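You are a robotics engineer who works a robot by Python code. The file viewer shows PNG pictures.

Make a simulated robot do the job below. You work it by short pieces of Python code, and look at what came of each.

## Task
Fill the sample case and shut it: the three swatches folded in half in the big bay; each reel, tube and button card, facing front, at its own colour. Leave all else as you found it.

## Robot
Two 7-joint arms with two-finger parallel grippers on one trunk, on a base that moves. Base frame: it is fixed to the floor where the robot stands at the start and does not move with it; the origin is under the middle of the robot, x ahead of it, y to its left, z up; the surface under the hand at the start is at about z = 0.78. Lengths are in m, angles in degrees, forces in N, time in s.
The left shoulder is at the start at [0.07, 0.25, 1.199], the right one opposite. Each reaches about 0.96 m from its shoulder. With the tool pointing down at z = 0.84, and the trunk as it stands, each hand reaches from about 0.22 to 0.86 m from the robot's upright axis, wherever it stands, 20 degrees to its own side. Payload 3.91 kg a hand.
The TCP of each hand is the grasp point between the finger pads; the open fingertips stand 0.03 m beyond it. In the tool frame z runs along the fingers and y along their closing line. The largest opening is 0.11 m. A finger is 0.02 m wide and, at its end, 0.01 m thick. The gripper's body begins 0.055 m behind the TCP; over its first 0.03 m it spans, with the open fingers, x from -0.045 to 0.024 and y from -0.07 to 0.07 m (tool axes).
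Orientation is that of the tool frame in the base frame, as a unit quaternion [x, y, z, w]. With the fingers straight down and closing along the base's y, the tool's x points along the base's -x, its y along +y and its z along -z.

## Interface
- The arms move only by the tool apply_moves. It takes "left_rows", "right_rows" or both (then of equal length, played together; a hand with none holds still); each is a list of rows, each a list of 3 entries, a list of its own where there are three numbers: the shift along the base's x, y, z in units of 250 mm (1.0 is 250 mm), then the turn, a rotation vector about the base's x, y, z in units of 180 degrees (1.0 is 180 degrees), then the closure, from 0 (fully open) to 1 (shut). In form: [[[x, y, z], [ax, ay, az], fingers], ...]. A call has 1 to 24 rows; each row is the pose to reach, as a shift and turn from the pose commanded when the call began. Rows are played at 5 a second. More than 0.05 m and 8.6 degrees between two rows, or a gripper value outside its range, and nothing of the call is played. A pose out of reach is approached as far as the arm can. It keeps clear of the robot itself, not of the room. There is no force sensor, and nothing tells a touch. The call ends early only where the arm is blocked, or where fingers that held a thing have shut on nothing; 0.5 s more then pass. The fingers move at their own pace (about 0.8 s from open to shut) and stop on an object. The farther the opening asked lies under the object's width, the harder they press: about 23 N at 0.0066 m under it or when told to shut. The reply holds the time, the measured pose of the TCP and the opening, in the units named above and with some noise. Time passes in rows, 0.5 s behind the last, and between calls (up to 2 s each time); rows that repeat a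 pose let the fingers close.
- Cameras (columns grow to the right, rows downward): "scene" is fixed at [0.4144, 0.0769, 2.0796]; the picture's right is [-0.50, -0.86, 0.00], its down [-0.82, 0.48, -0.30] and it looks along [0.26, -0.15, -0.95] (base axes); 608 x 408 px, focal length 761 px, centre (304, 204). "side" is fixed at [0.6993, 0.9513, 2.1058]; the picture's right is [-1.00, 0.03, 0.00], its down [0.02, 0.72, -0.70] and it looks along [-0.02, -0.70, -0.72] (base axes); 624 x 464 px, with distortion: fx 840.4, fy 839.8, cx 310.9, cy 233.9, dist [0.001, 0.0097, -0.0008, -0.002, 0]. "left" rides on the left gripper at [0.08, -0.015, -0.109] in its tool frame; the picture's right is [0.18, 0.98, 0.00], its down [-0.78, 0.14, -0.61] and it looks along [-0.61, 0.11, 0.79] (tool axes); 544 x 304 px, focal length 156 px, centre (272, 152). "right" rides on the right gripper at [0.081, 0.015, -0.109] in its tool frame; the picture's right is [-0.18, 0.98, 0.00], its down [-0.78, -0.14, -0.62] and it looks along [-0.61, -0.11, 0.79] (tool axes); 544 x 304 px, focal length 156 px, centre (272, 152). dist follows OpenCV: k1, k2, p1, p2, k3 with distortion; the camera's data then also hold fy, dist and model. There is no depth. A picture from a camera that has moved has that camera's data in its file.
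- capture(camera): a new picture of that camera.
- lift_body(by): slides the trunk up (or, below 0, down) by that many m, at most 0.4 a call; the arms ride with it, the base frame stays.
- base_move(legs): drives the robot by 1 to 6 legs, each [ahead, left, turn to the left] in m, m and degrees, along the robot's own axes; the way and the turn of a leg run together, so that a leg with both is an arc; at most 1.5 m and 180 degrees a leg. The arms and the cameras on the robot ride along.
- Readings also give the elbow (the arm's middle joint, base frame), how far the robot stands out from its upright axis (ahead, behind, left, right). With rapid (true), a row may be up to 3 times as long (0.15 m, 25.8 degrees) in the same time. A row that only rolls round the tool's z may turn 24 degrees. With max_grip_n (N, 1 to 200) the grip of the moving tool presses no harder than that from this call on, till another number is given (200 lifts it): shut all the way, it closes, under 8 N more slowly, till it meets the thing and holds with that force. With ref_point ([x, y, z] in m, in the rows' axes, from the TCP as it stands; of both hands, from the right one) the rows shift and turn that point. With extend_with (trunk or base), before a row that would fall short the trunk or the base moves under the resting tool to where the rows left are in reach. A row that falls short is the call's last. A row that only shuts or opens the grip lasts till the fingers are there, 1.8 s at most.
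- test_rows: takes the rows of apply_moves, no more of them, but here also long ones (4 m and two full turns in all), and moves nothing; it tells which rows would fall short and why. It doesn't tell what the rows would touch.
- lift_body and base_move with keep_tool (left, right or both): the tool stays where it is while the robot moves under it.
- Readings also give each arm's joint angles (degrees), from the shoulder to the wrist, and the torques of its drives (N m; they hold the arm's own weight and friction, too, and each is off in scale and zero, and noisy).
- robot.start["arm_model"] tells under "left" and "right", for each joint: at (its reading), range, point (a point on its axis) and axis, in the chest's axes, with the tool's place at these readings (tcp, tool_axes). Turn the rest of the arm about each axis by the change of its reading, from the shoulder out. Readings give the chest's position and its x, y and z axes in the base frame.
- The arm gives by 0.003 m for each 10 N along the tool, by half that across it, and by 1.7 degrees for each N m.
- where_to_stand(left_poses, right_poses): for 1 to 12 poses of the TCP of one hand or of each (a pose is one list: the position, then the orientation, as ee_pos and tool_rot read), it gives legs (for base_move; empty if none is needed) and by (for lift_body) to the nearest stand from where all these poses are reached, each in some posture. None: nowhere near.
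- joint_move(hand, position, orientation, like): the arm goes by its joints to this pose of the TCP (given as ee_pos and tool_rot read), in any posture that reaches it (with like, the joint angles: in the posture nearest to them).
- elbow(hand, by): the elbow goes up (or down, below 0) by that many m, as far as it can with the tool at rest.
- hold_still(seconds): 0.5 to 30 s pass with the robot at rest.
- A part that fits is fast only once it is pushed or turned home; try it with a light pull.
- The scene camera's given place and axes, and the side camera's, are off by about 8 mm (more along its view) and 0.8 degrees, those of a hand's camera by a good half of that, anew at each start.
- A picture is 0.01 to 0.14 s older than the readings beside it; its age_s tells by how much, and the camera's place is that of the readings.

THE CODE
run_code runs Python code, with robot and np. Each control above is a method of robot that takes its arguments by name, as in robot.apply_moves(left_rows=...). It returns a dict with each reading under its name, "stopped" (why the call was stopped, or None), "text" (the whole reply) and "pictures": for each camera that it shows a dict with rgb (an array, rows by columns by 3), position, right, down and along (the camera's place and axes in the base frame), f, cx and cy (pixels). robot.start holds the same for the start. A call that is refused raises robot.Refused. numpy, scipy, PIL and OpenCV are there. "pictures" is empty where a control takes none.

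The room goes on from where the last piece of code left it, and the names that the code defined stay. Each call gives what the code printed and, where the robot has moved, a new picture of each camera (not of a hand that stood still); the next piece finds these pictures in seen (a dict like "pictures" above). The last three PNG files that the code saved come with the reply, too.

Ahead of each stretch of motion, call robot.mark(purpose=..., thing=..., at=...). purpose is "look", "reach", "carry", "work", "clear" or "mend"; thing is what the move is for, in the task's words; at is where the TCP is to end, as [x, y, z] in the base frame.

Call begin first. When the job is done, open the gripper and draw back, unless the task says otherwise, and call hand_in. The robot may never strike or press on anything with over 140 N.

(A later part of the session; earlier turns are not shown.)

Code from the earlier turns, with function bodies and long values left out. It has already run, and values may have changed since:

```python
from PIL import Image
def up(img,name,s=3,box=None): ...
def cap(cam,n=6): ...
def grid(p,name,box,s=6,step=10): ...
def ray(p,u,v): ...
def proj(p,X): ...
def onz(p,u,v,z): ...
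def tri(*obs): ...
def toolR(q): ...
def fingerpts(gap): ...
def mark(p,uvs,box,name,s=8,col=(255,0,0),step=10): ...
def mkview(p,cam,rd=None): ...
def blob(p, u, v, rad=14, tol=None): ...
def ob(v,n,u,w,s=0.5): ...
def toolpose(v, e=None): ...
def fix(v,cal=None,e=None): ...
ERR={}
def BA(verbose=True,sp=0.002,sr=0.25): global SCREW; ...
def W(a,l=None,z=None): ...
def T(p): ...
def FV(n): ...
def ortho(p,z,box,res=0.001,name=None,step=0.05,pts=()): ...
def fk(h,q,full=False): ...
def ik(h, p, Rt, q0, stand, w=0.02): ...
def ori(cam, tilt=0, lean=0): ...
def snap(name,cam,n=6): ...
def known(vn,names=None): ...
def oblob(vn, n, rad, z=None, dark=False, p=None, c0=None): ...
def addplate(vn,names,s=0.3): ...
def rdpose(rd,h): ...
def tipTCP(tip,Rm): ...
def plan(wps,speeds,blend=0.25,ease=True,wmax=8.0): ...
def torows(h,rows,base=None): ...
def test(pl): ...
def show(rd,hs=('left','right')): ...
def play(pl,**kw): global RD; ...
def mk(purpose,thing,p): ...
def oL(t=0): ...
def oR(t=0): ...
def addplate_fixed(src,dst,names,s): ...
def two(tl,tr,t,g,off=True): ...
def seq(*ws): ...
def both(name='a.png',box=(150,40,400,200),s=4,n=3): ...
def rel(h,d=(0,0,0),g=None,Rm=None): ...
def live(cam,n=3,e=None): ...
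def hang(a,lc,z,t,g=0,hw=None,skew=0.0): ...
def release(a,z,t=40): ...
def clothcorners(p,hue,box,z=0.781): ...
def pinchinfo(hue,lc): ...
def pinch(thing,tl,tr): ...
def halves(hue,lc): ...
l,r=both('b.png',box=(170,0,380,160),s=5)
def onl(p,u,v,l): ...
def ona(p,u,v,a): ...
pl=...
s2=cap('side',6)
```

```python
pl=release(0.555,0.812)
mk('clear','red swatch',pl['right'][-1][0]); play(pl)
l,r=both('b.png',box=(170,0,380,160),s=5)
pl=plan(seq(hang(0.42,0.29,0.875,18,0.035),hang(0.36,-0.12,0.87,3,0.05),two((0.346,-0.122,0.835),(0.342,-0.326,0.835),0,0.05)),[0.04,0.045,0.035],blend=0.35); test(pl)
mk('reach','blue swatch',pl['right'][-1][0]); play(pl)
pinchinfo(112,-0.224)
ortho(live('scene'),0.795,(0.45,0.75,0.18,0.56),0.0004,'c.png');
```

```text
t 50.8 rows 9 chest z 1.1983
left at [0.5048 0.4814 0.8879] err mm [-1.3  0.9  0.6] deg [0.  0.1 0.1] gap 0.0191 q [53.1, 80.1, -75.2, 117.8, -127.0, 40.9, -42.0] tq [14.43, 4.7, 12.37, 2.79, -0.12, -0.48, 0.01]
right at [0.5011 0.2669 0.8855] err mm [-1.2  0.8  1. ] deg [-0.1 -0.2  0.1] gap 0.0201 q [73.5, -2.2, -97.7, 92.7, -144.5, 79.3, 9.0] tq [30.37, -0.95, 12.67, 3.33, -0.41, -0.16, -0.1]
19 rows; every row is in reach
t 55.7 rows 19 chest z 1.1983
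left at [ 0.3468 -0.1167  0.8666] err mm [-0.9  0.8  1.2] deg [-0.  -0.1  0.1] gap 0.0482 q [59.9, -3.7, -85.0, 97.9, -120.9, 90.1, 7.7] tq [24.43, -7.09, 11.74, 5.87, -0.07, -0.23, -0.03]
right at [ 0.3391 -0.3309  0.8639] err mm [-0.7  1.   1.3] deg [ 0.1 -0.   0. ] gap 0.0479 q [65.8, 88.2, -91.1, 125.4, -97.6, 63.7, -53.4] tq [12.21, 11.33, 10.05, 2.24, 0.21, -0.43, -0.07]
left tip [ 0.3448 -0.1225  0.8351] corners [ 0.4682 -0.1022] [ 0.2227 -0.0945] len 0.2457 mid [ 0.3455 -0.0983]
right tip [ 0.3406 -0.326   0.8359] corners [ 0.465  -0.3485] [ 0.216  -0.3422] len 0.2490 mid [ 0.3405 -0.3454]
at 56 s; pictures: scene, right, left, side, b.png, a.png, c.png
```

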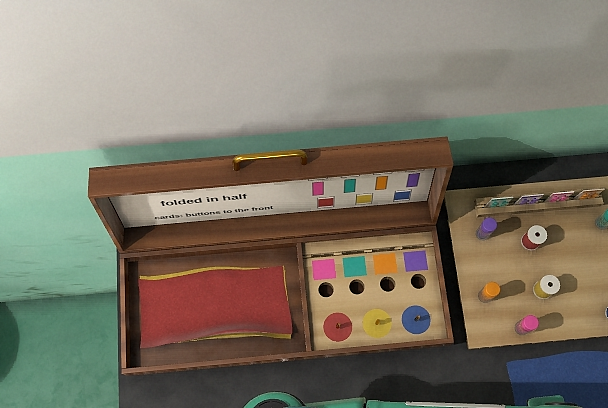

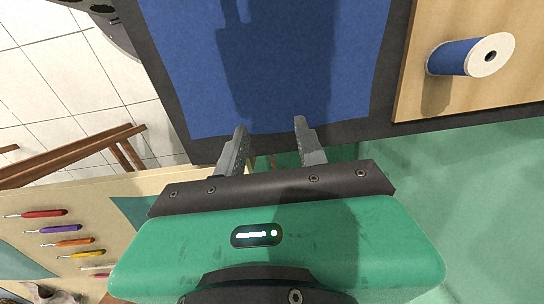

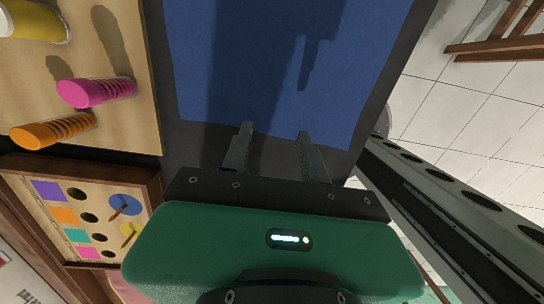

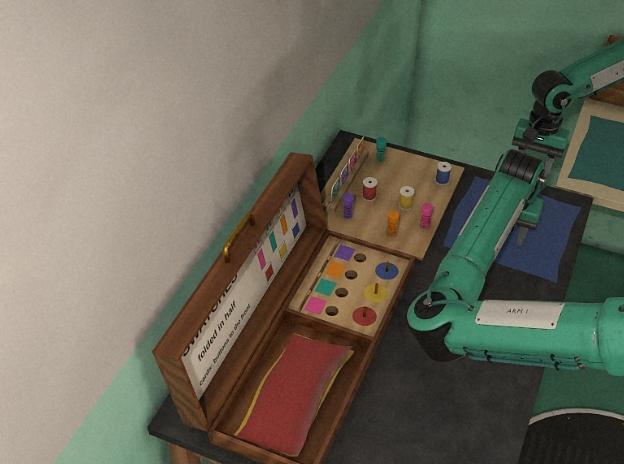

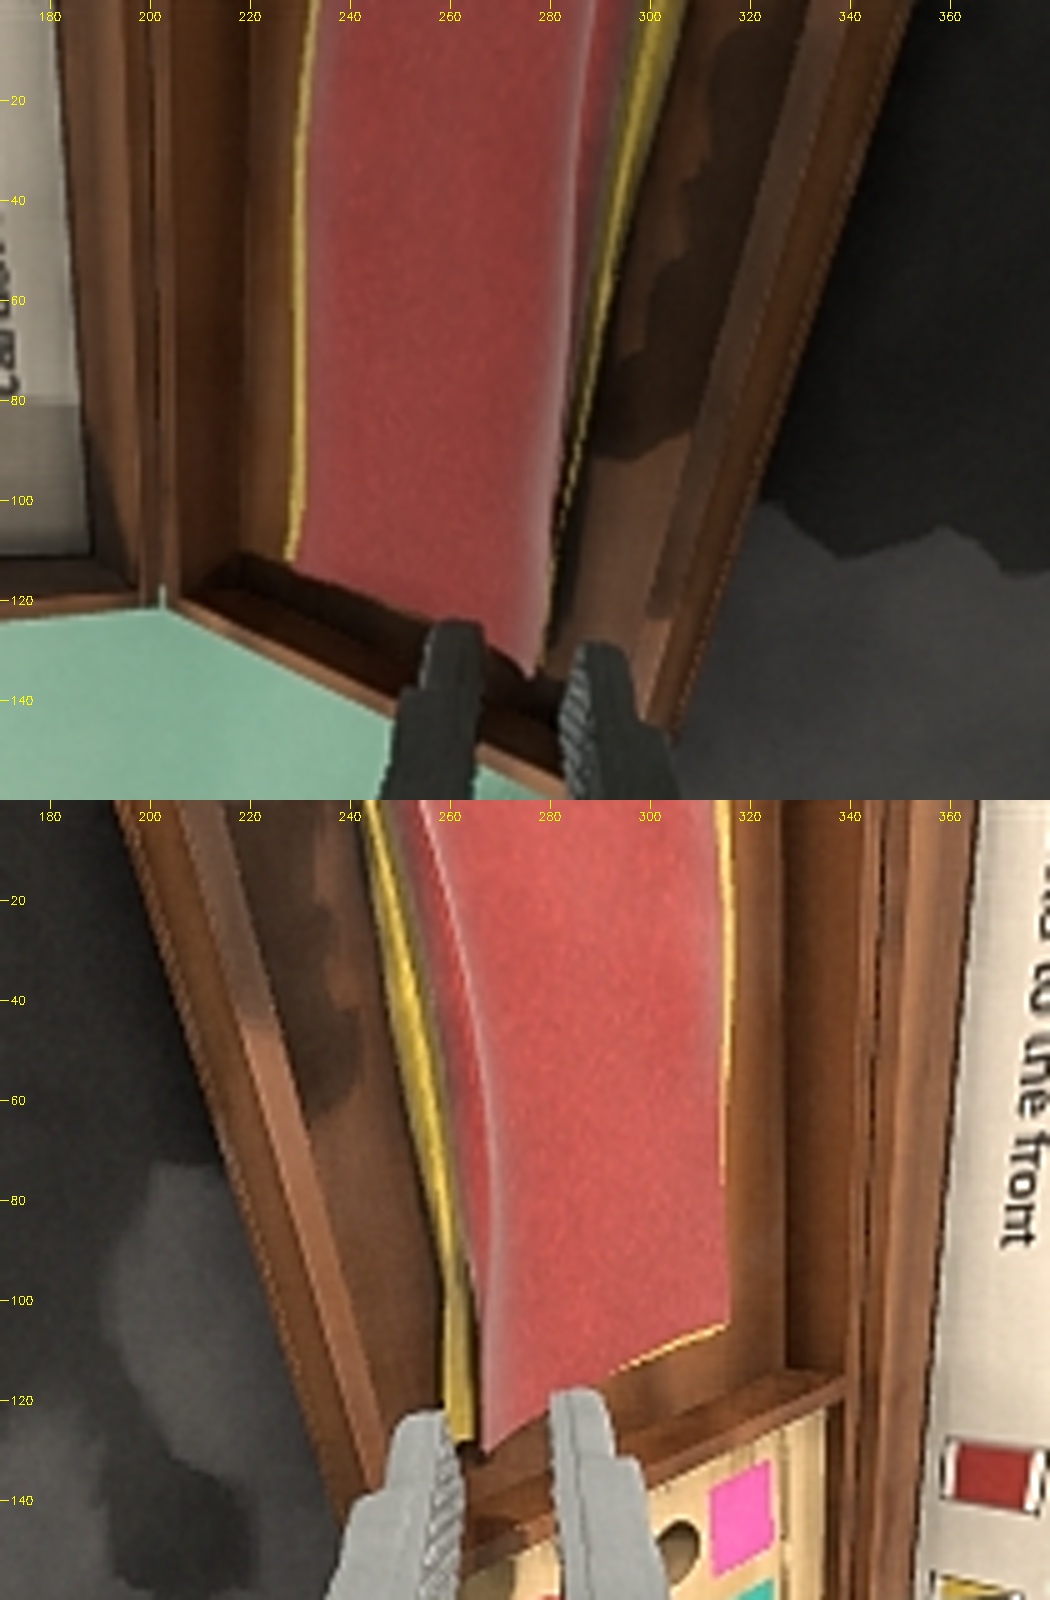

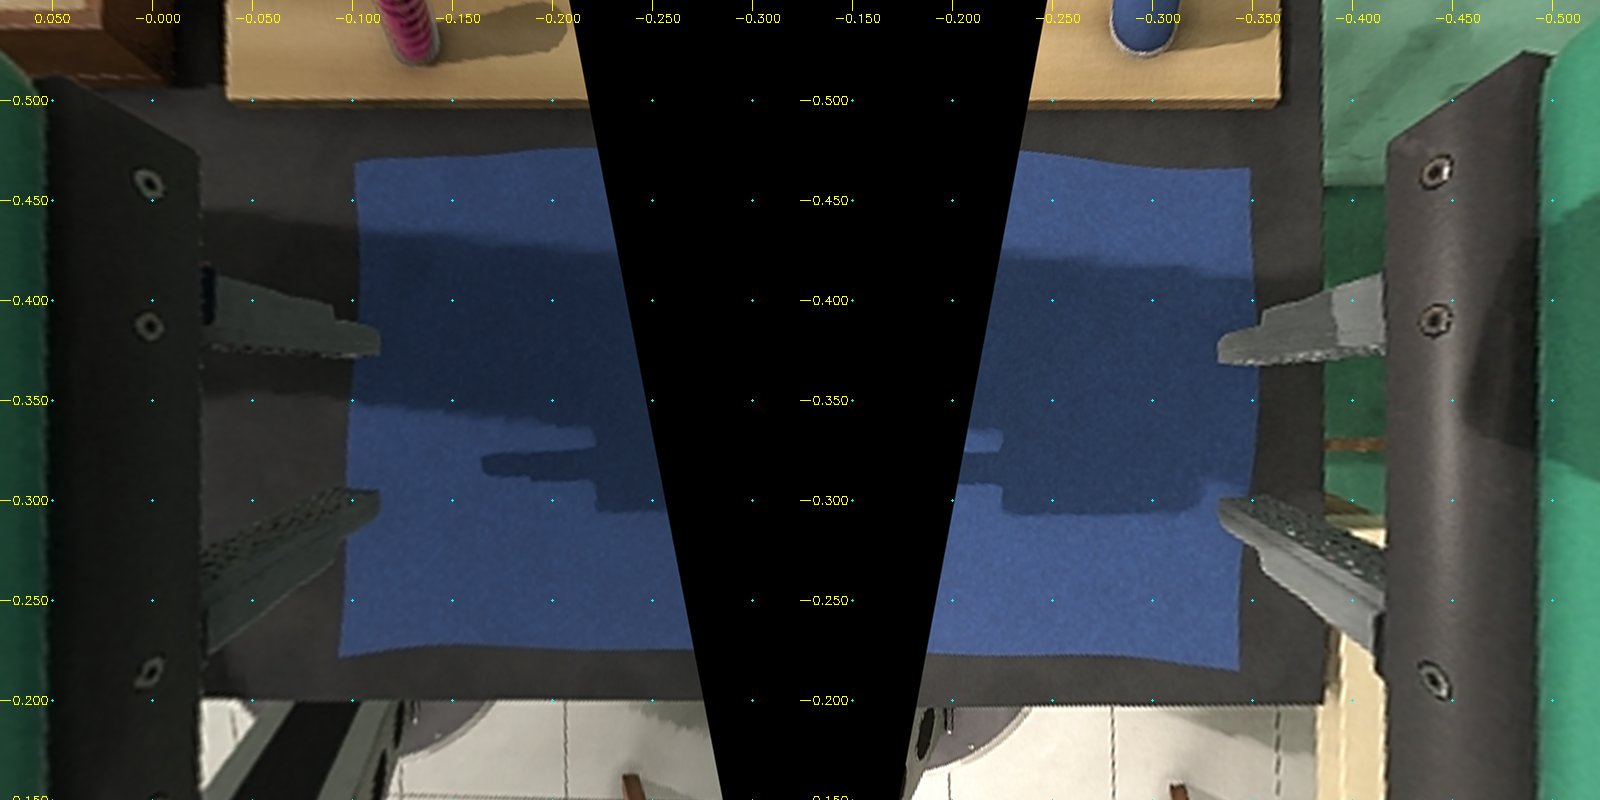

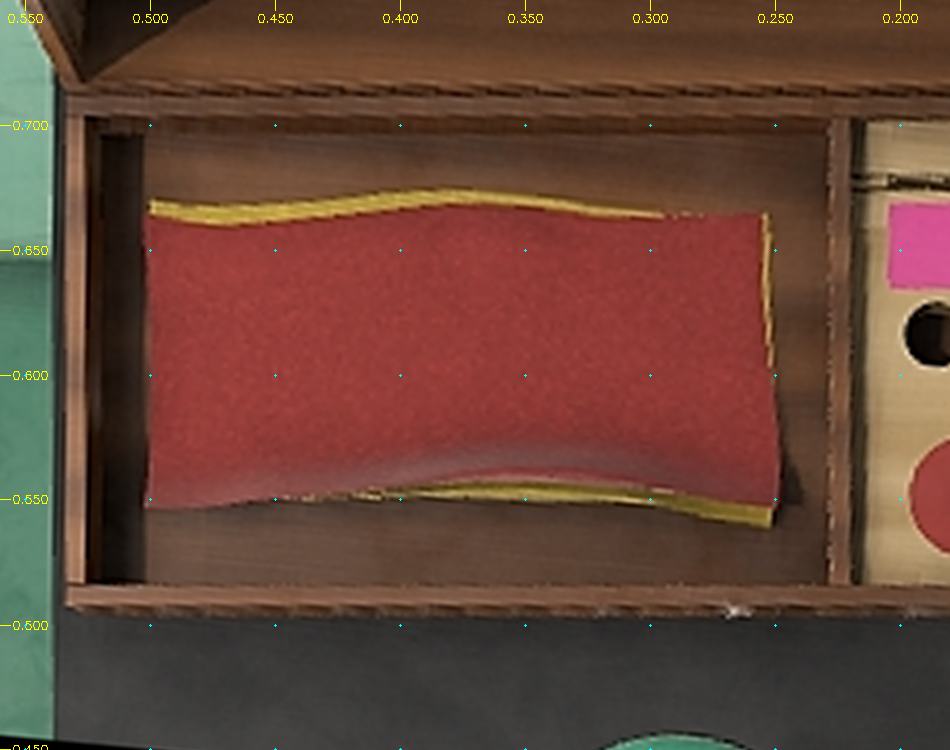

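```python
s_=live('side',10); c_=live('scene',10)
a=ortho(s_,0.795,(0.5,0.71,0.21,0.53),0.0004,step=0.025); b=ortho(c_,0.795,(0.5,0.71,0.21,0.53),0.0004,step=0.025)
Image.fromarray(np.hstack([a,b])).save('a.png'); grid(s_,'b.png',(215,320,365,464),8)
print(T(s_['position']),T(c_['position']))
```

```text
[0.2333 1.1629 2.11  ] [0.3485 0.2374 2.0667]
at 56 s; pictures: a.png, b.png
```

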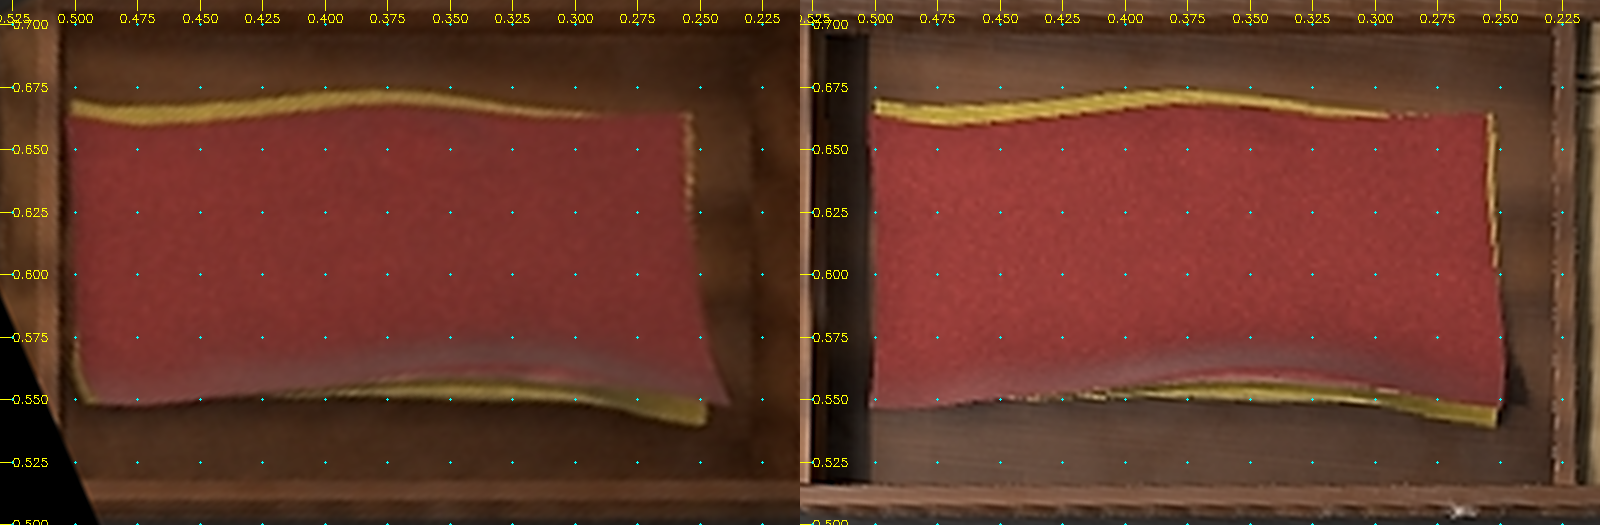

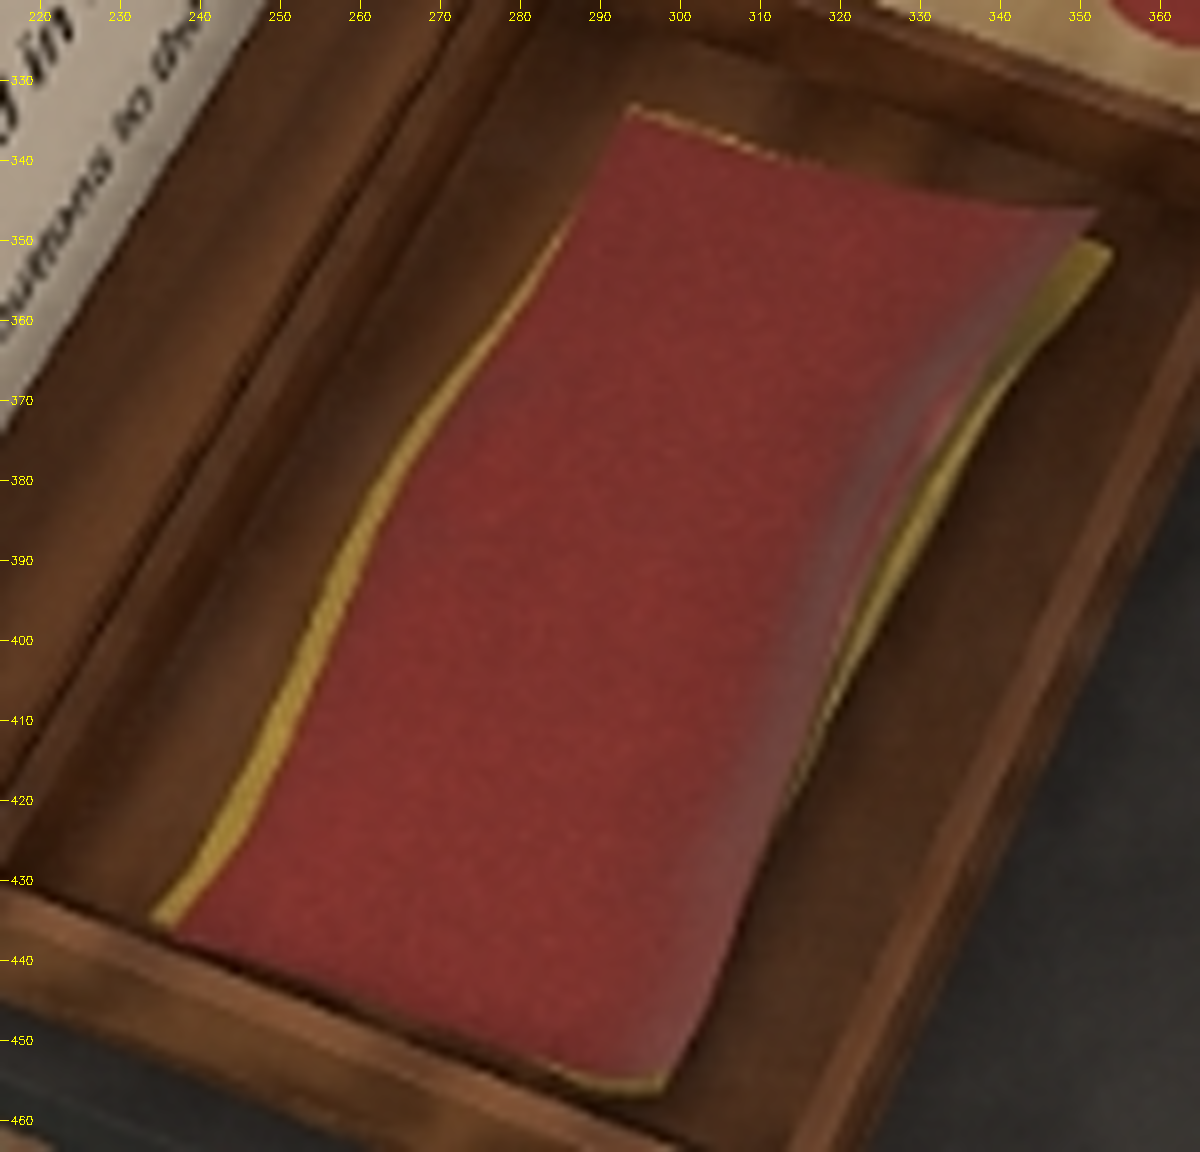

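```python
if pinch('blue swatch',np.array((0.348,-0.122,0.779)),np.array((0.344,-0.326,0.781))): halves(112,-0.224)
both(s=4);
```

```text
t 56.9 rows 5 chest z 1.1987
left at [ 0.3488 -0.1163  0.8138] err mm [-0.9  1.2  4.4] deg [-0.1 -0.2  0.2] gap 0.0482 q [56.8, -3.1, -88.8, 94.1, -124.3, 84.9, 5.6] tq [18.55, -5.74, 7.07, 4.32, 0.09, -0.14, -0.13]
right at [ 0.3412 -0.331   0.8121] err mm [-0.6  0.9  3.5] deg [ 0.1 -0.2  0. ] gap 0.0479 q [60.9, 84.5, -93.7, 121.1, -102.1, 57.4, -52.9] tq [10.34, 12.35, 7.41, 2.45, 0.16, -0.41, 0.05]
t 62.1 rows 1 chest z 1.1984
left at [ 0.3483 -0.1169  0.8135] err mm [-1.4  0.6  4.1] deg [ 0.1 -0.2  0.1] gap 0.0046 q [56.9, -3.2, -88.8, 93.9, -124.1, 85.0, 5.5] tq [19.58, -5.81, 7.05, 3.75, -0.26, -0.16, -0.14]
right at [ 0.3413 -0.3307  0.8121] err mm [-0.5  1.2  3.5] deg [ 0.2 -0.2 -0.1] gap 0.002 q [60.9, 84.6, -93.7, 121.1, -102.0, 57.3, -52.8] tq [11.15, 13.33, 7.64, 3.13, 0.15, -0.35, -0.04]
left back half -0.0315 front half 0.1063 [ 0.315  -0.0988] [ 0.2401 -0.0956]
right back half -0.0297 front half 0.1075 [ 0.3132 -0.3458] [ 0.2354 -0.3427]
at 62 s; pictures: scene, right, left, side, a.png
```

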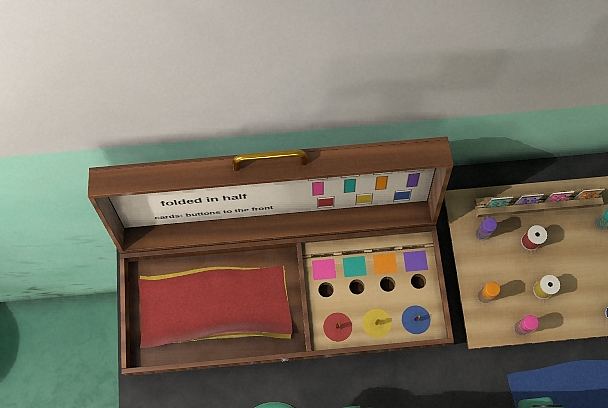

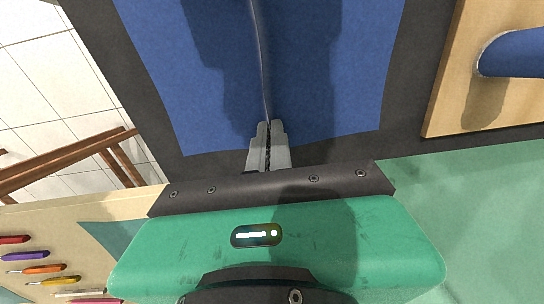

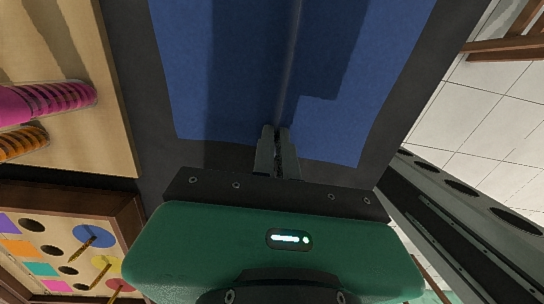

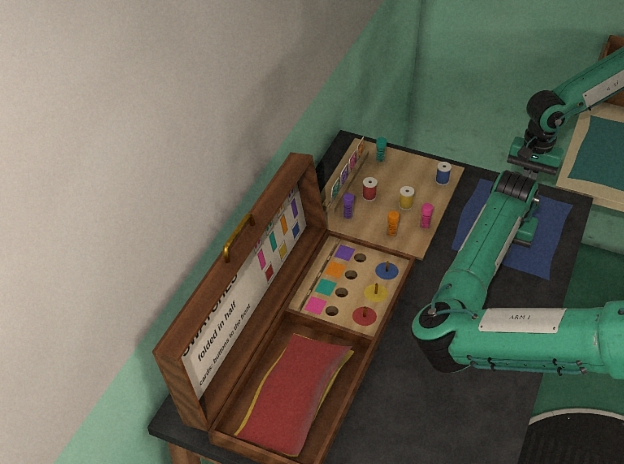

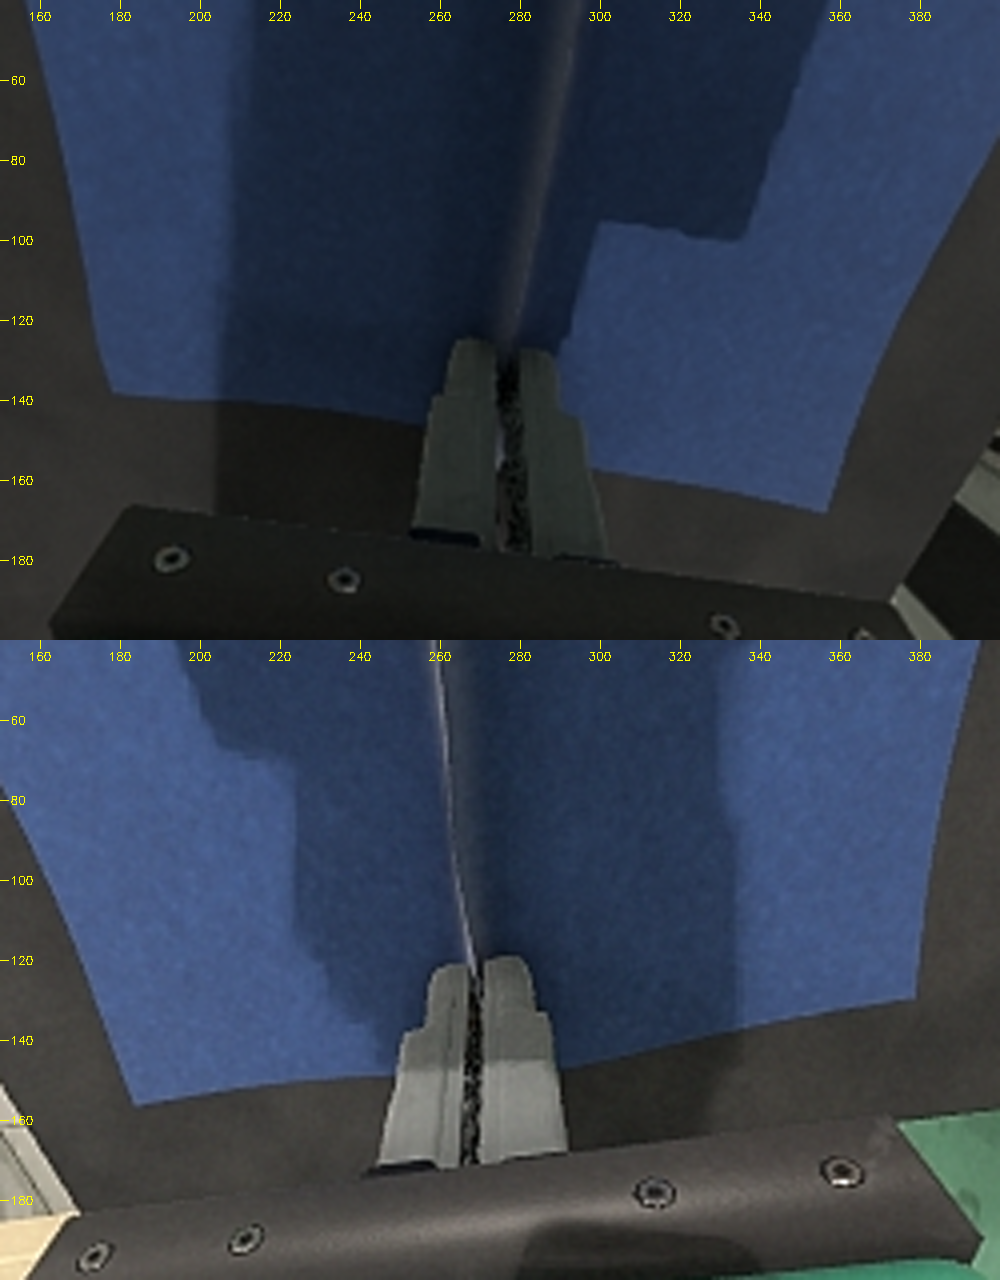

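```python
pl=plan(seq(hang(0.347,-0.224,0.90,0,skew=0.002),hang(0.385,-0.14,0.955,6),hang(0.46,0.26,0.968,20),hang(0.60,0.374,0.958,30),hang(0.672,0.374,0.922,33,hw=0.103)),[0.03,0.035,0.042,0.035,0.018],blend=0.35); test(pl)
mk('carry','blue swatch',tipTCP((0.553,0.271,0.82),oR(40))); play(pl)
s2=cap('side',6); grid(s2,'a.png',(205,280,355,464),6)
l,r=both('b.png',box=(170,0,380,160),s=4)
```

```text
29 rows; every row is in reach
t 69.9 rows 29 chest z 1.1991
left at [0.6562 0.4823 0.9488] err mm [-1.4  0.8  1.1] deg [-0.2 -0.1 -0.1] gap 0.002 q [59.5, 61.4, -61.8, 93.5, -111.1, 57.7, -62.7] tq [24.86, 4.84, 12.67, 2.16, -0.54, -0.36, -0.02]
right at [0.6525 0.2662 0.9457] err mm [-1.2  1.1  0.8] deg [ 0.   0.2 -0.1] gap 0.002 q [81.1, -4.9, -91.9, 68.1, -128.0, 67.4, -12.3] tq [34.36, 1.7, 11.42, 0.75, -0.47, -0.09, -0.04]
at 70 s; pictures: scene, right, left, side, a.png, b.png
```

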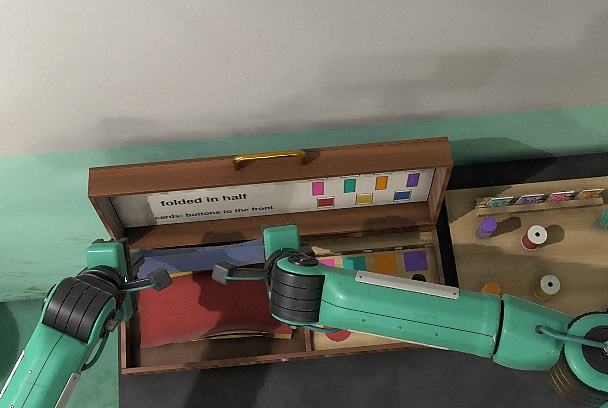

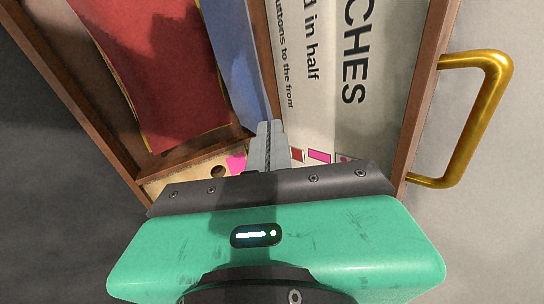

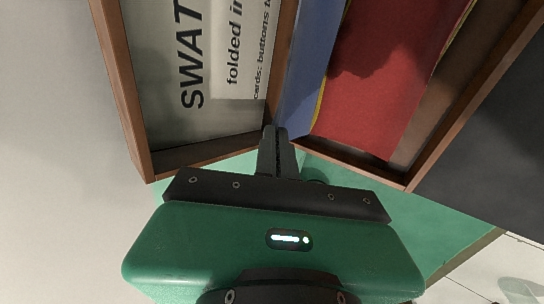

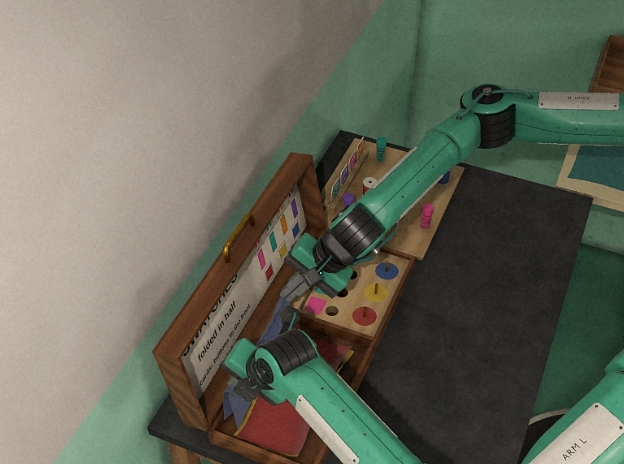

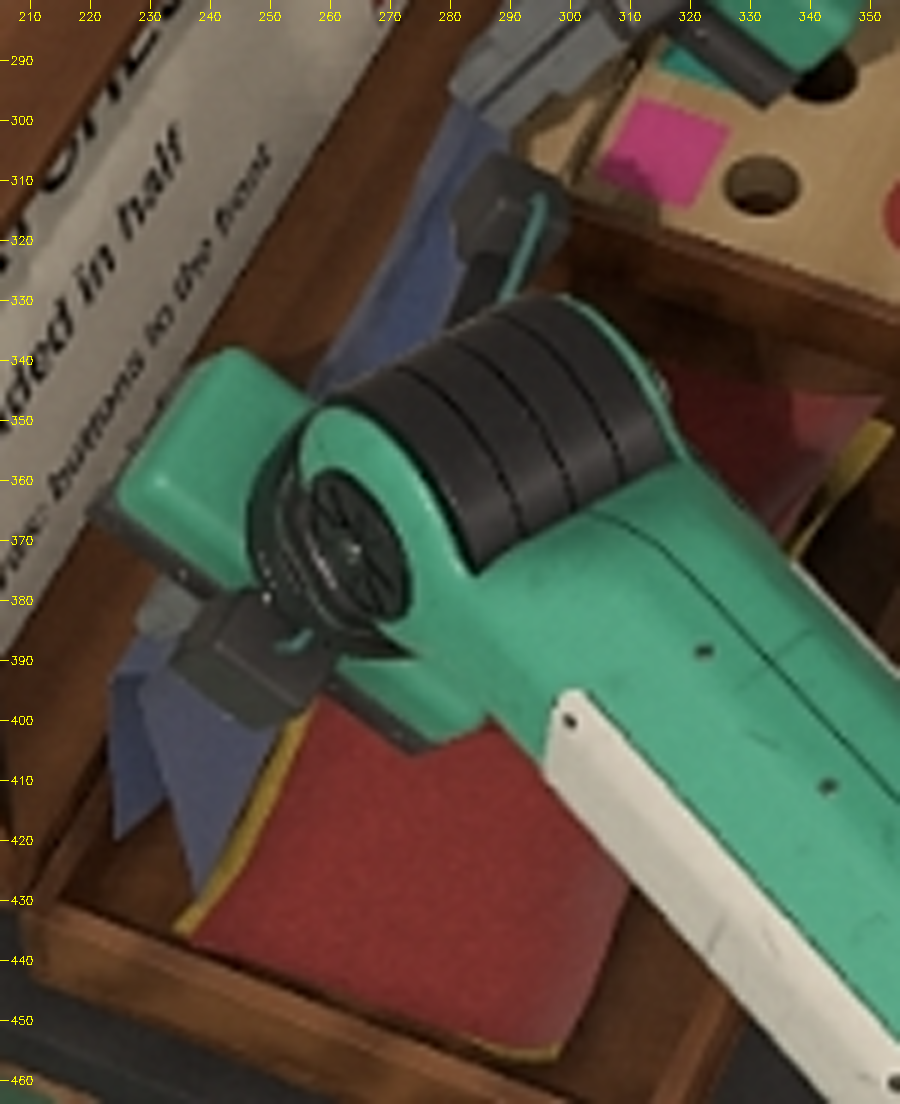

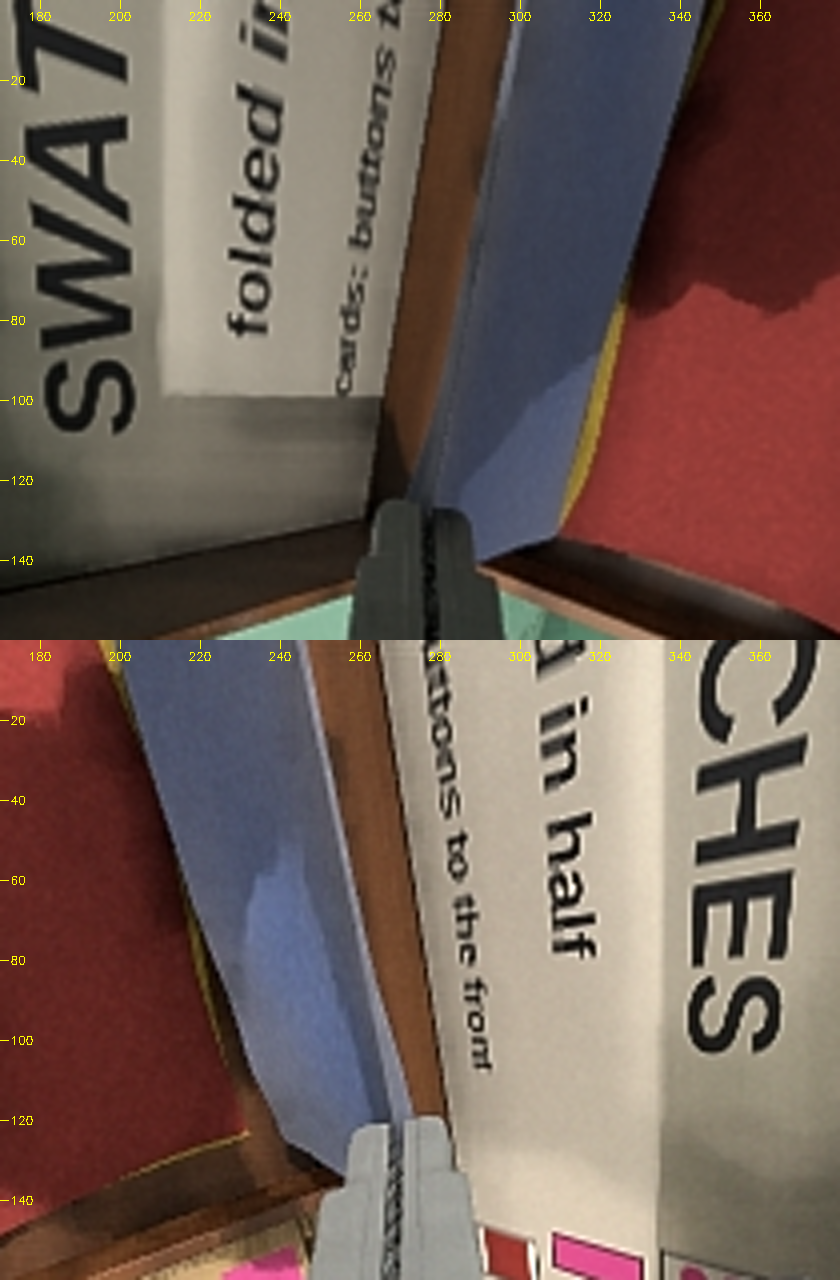

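```python
s2=cap('side',6); grid(s2,'a.png',(205,370,275,450),10)
l,r=both('b.png',box=(170,0,380,160),s=4)
print(onl(FV('sd'),237.5,430,0.499),onl(FV('sd'),224.3,420,0.499))
print(T(tri((FV('sd'),237.5,430),(live('left',1,ERR['L2']),310,133.5))[0]))
```

```text
[0.6623 0.499  0.8125] [0.6869 0.499  0.8294]
[0.662  0.4983 0.8111]
at 70 s; pictures: a.png, b.png
```

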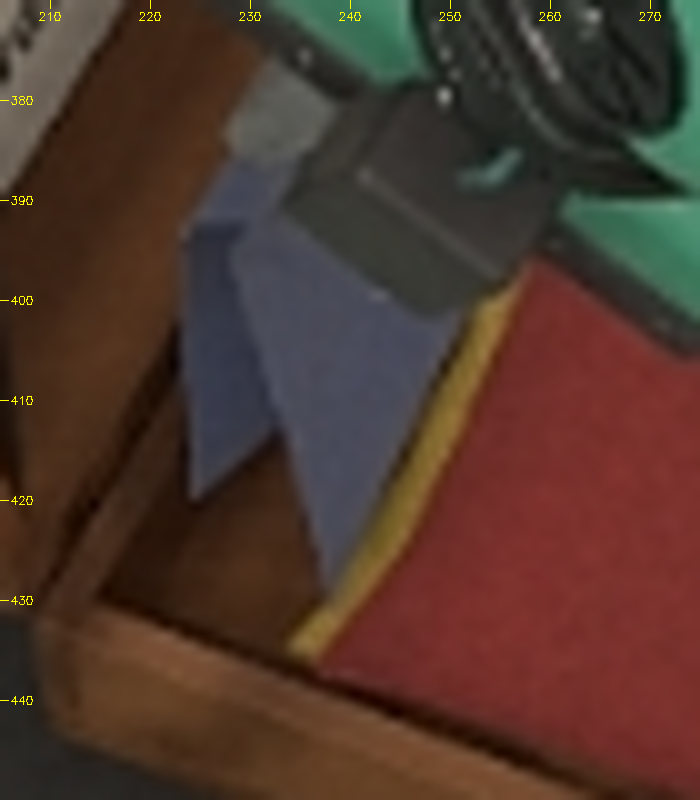

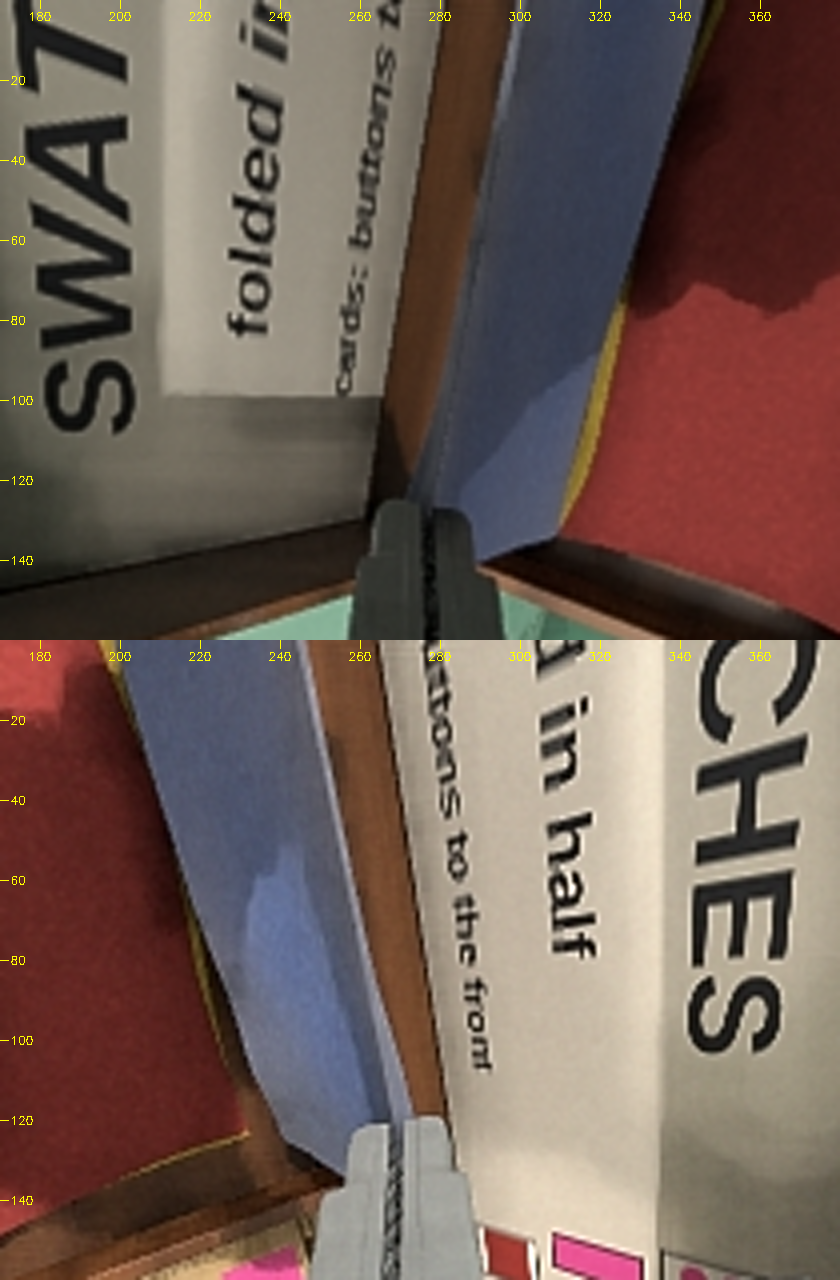

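```python
HW=0.103
pl=plan(seq(hang(0.669,0.374,0.913,33),hang(0.640,0.374,0.901,35),hang(0.611,0.374,0.879,37),hang(0.582,0.374,0.848,39),hang(0.553,0.374,0.821,41)),[0.012,0.016,0.016,0.016,0.013]); test(pl)
mk('carry','blue swatch',pl['right'][-1][0]); play(pl)
s2=cap('side',6); grid(s2,'a.png',(215,320,365,464),8)
l,r=both('b.png',box=(170,0,380,160),s=4)
ortho(live('scene'),0.80,(0.45,0.75,0.18,0.56),0.0004,'c.png');
```

```text
13 rows; every row is in reach
t 72.8 rows 13 chest z 1.199
left at [0.5336 0.4824 0.8448] err mm [-1.8  0.9  0.6] deg [ 0.1  0.1 -0. ] gap 0.002 q [38.2, 74.3, -63.5, 111.2, -137.1, 35.7, -40.5] tq [15.09, 8.73, 10.83, 3.2, -0.46, -0.36, -0.09]
right at [0.5307 0.2661 0.8429] err mm [-0.7  1.   1.5] deg [ 0.1 -0.   0.2] gap 0.002 q [72.1, -3.1, -103.1, 86.5, -150.9, 72.7, 11.4] tq [30.07, -0.73, 11.2, 2.96, -0.44, 0.5, 0.03]
at 73 s; pictures: scene, right, left, side, a.png, b.png, c.png
```

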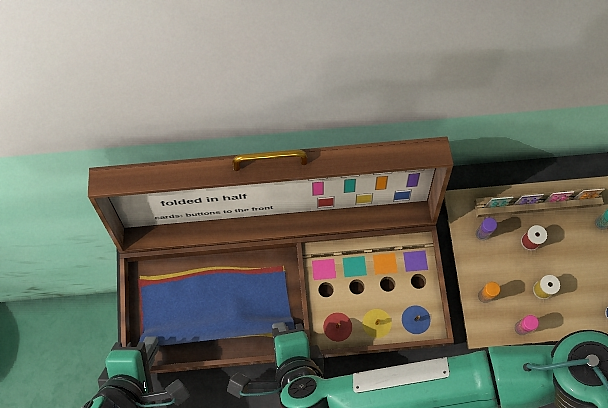

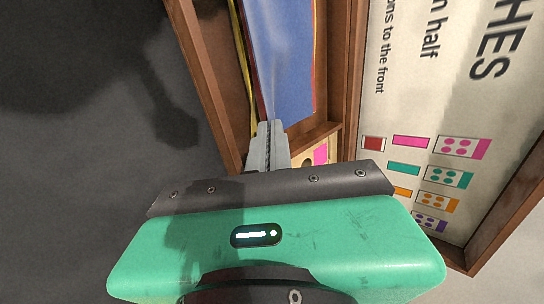

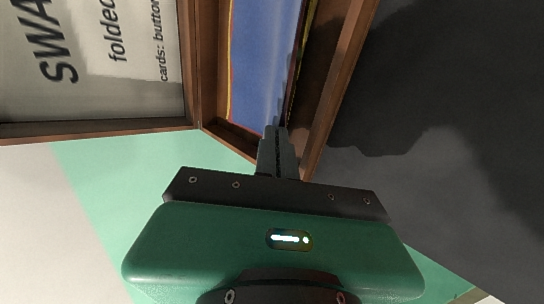

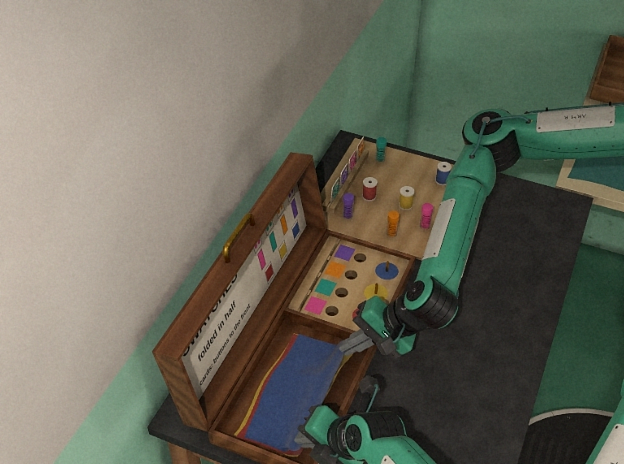

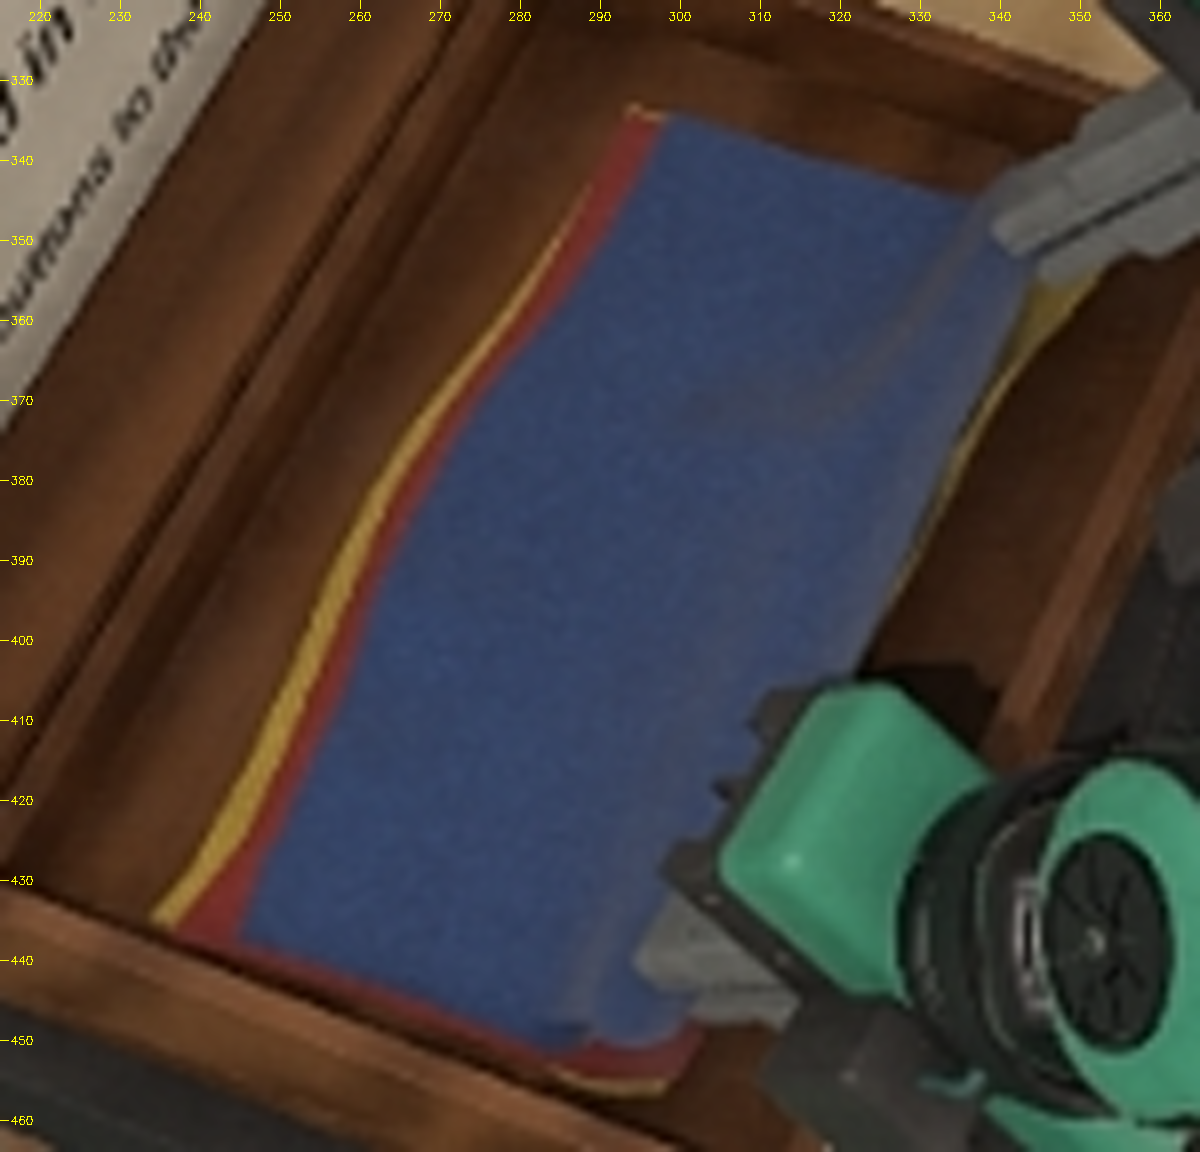

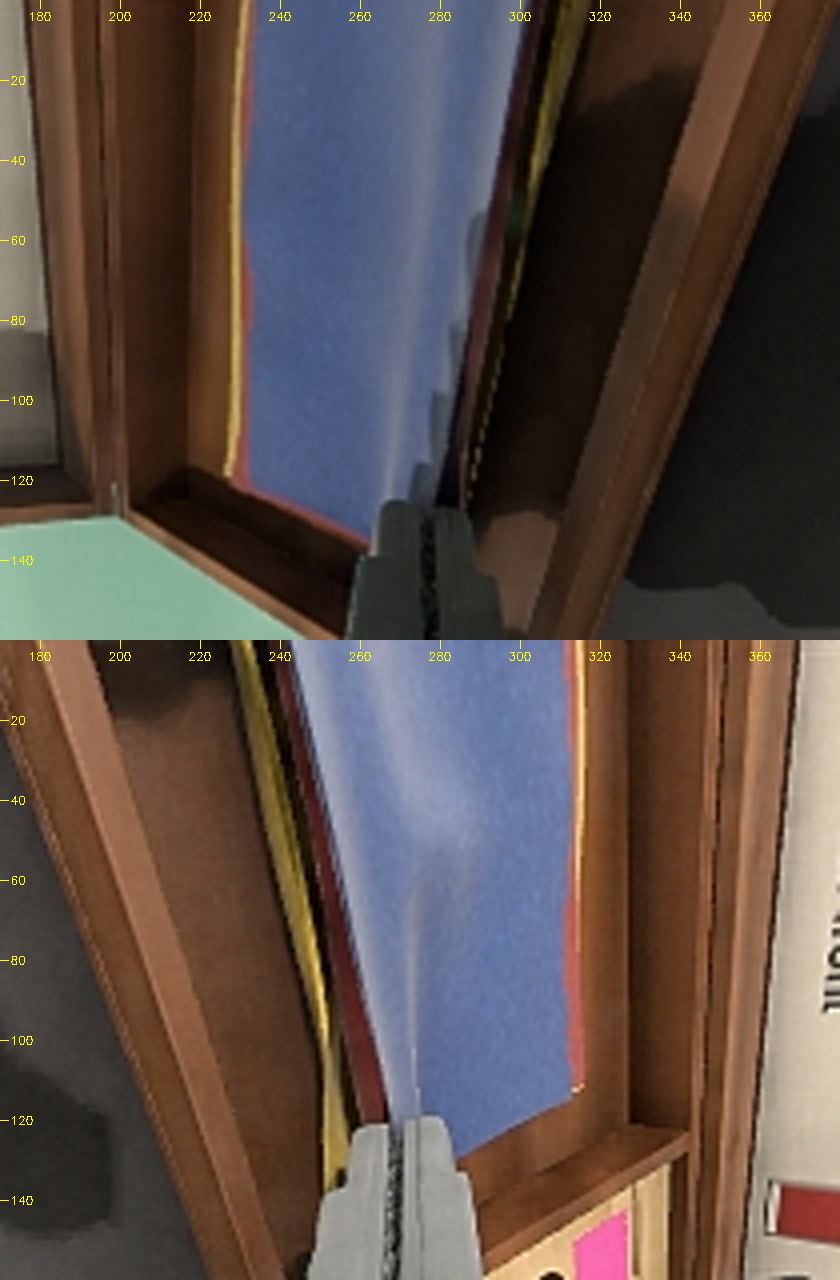

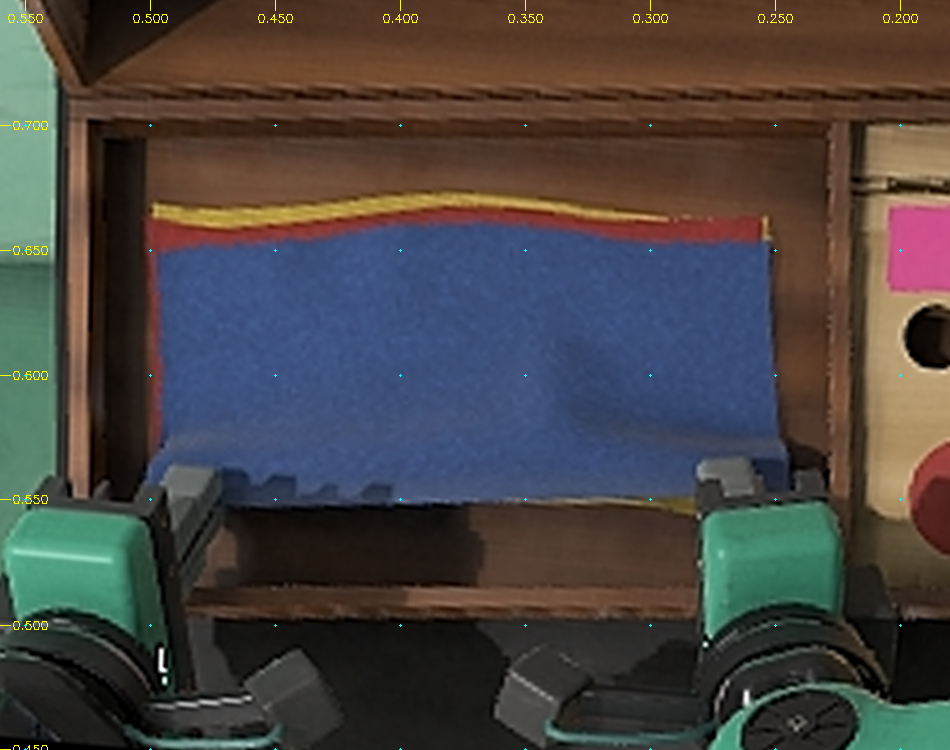

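```python
pl=release(0.548,0.819,41)
mk('clear','blue swatch',pl['right'][-1][0]); play(pl)
l,r=both('b.png',box=(170,0,380,160),s=4)
OD=ori(180)
def tcp(a,l,ztip): return np.array([a,l,ztip+0.03])
OFFR=np.array([0.0,0.001,0.002])
pl=plan({'left':[(tipTCP((0.47,0.49,0.92),oL(30)),oL(30),0.04),(tipTCP((0.47,0.49,0.92),oL(30)),oL(30),0.04),(tipTCP((0.47,0.49,0.92),oL(30)),oL(30),0.04)],
         'right':[(tipTCP((0.51,0.16,0.915),ori(115,22,5)),ori(115,22,5),0.035),(tcp(0.575,-0.15,0.91),ori(174,2),0.055),(tcp(0.5828,-0.1814,0.868)-OFFR,OD,0.055)]},[0.035,0.045,0.025],blend=0.3); test(pl)
mk('reach','yellow reel',pl['right'][-1][0]); play(pl)
R3=snap('R3','right'); mark(R3,known('R3').values(),(120,0,544,210),'a.png',4,step=20)
s_=live('side',10); c_=live('scene',10)
a=ortho(s_,0.80,(0.5,0.71,0.21,0.53),0.0004,step=0.025); b=ortho(c_,0.80,(0.5,0.71,0.21,0.53),0.0004,step=0.025)
Image.fromarray(np.hstack([a,b])).save('c.png')
```

```text
t 75.0 rows 9 chest z 1.199
left at [0.4966 0.4824 0.8948] err mm [-1.3  0.9  1.4] deg [-0.  -0.3  0.1] gap 0.0191 q [40.5, 81.1, -61.9, 119.6, -128.5, 41.2, -42.3] tq [12.5, 6.97, 11.22, 3.81, -0.38, -0.42, 0.06]
right at [0.4934 0.2653 0.892 ] err mm [-0.5  0.2  1.4] deg [-0.2  0.1  0. ] gap 0.0191 q [75.1, -2.3, -99.0, 94.4, -144.0, 79.9, 11.3] tq [29.73, -2.17, 13.1, 2.52, -0.44, -0.22, -0.02]
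16 rows; every row is in reach
t 79.3 rows 16 chest z 1.1983
left at [0.4538 0.496  0.9466] err mm [-1.4  0.8  1. ] deg [0.1 0.  0.2] gap 0.0403 q [44.1, 88.9, -58.9, 125.1, -111.6, 48.8, -49.8] tq [11.73, 6.95, 11.71, 1.34, -0.17, -0.3, -0.01]
right at [ 0.5821 -0.1812  0.897 ] err mm [-0.7  1.2  1. ] deg [-0.2  0.2 -0.2] gap 0.0554 q [87.2, 44.6, -102.2, 92.8, -92.9, 76.0, -131.2] tq [30.97, 2.18, 12.86, 0.27, 0.03, -0.15, 0.04]
at 79 s; pictures: scene, right, left, side, b.png, a.png, c.png
```

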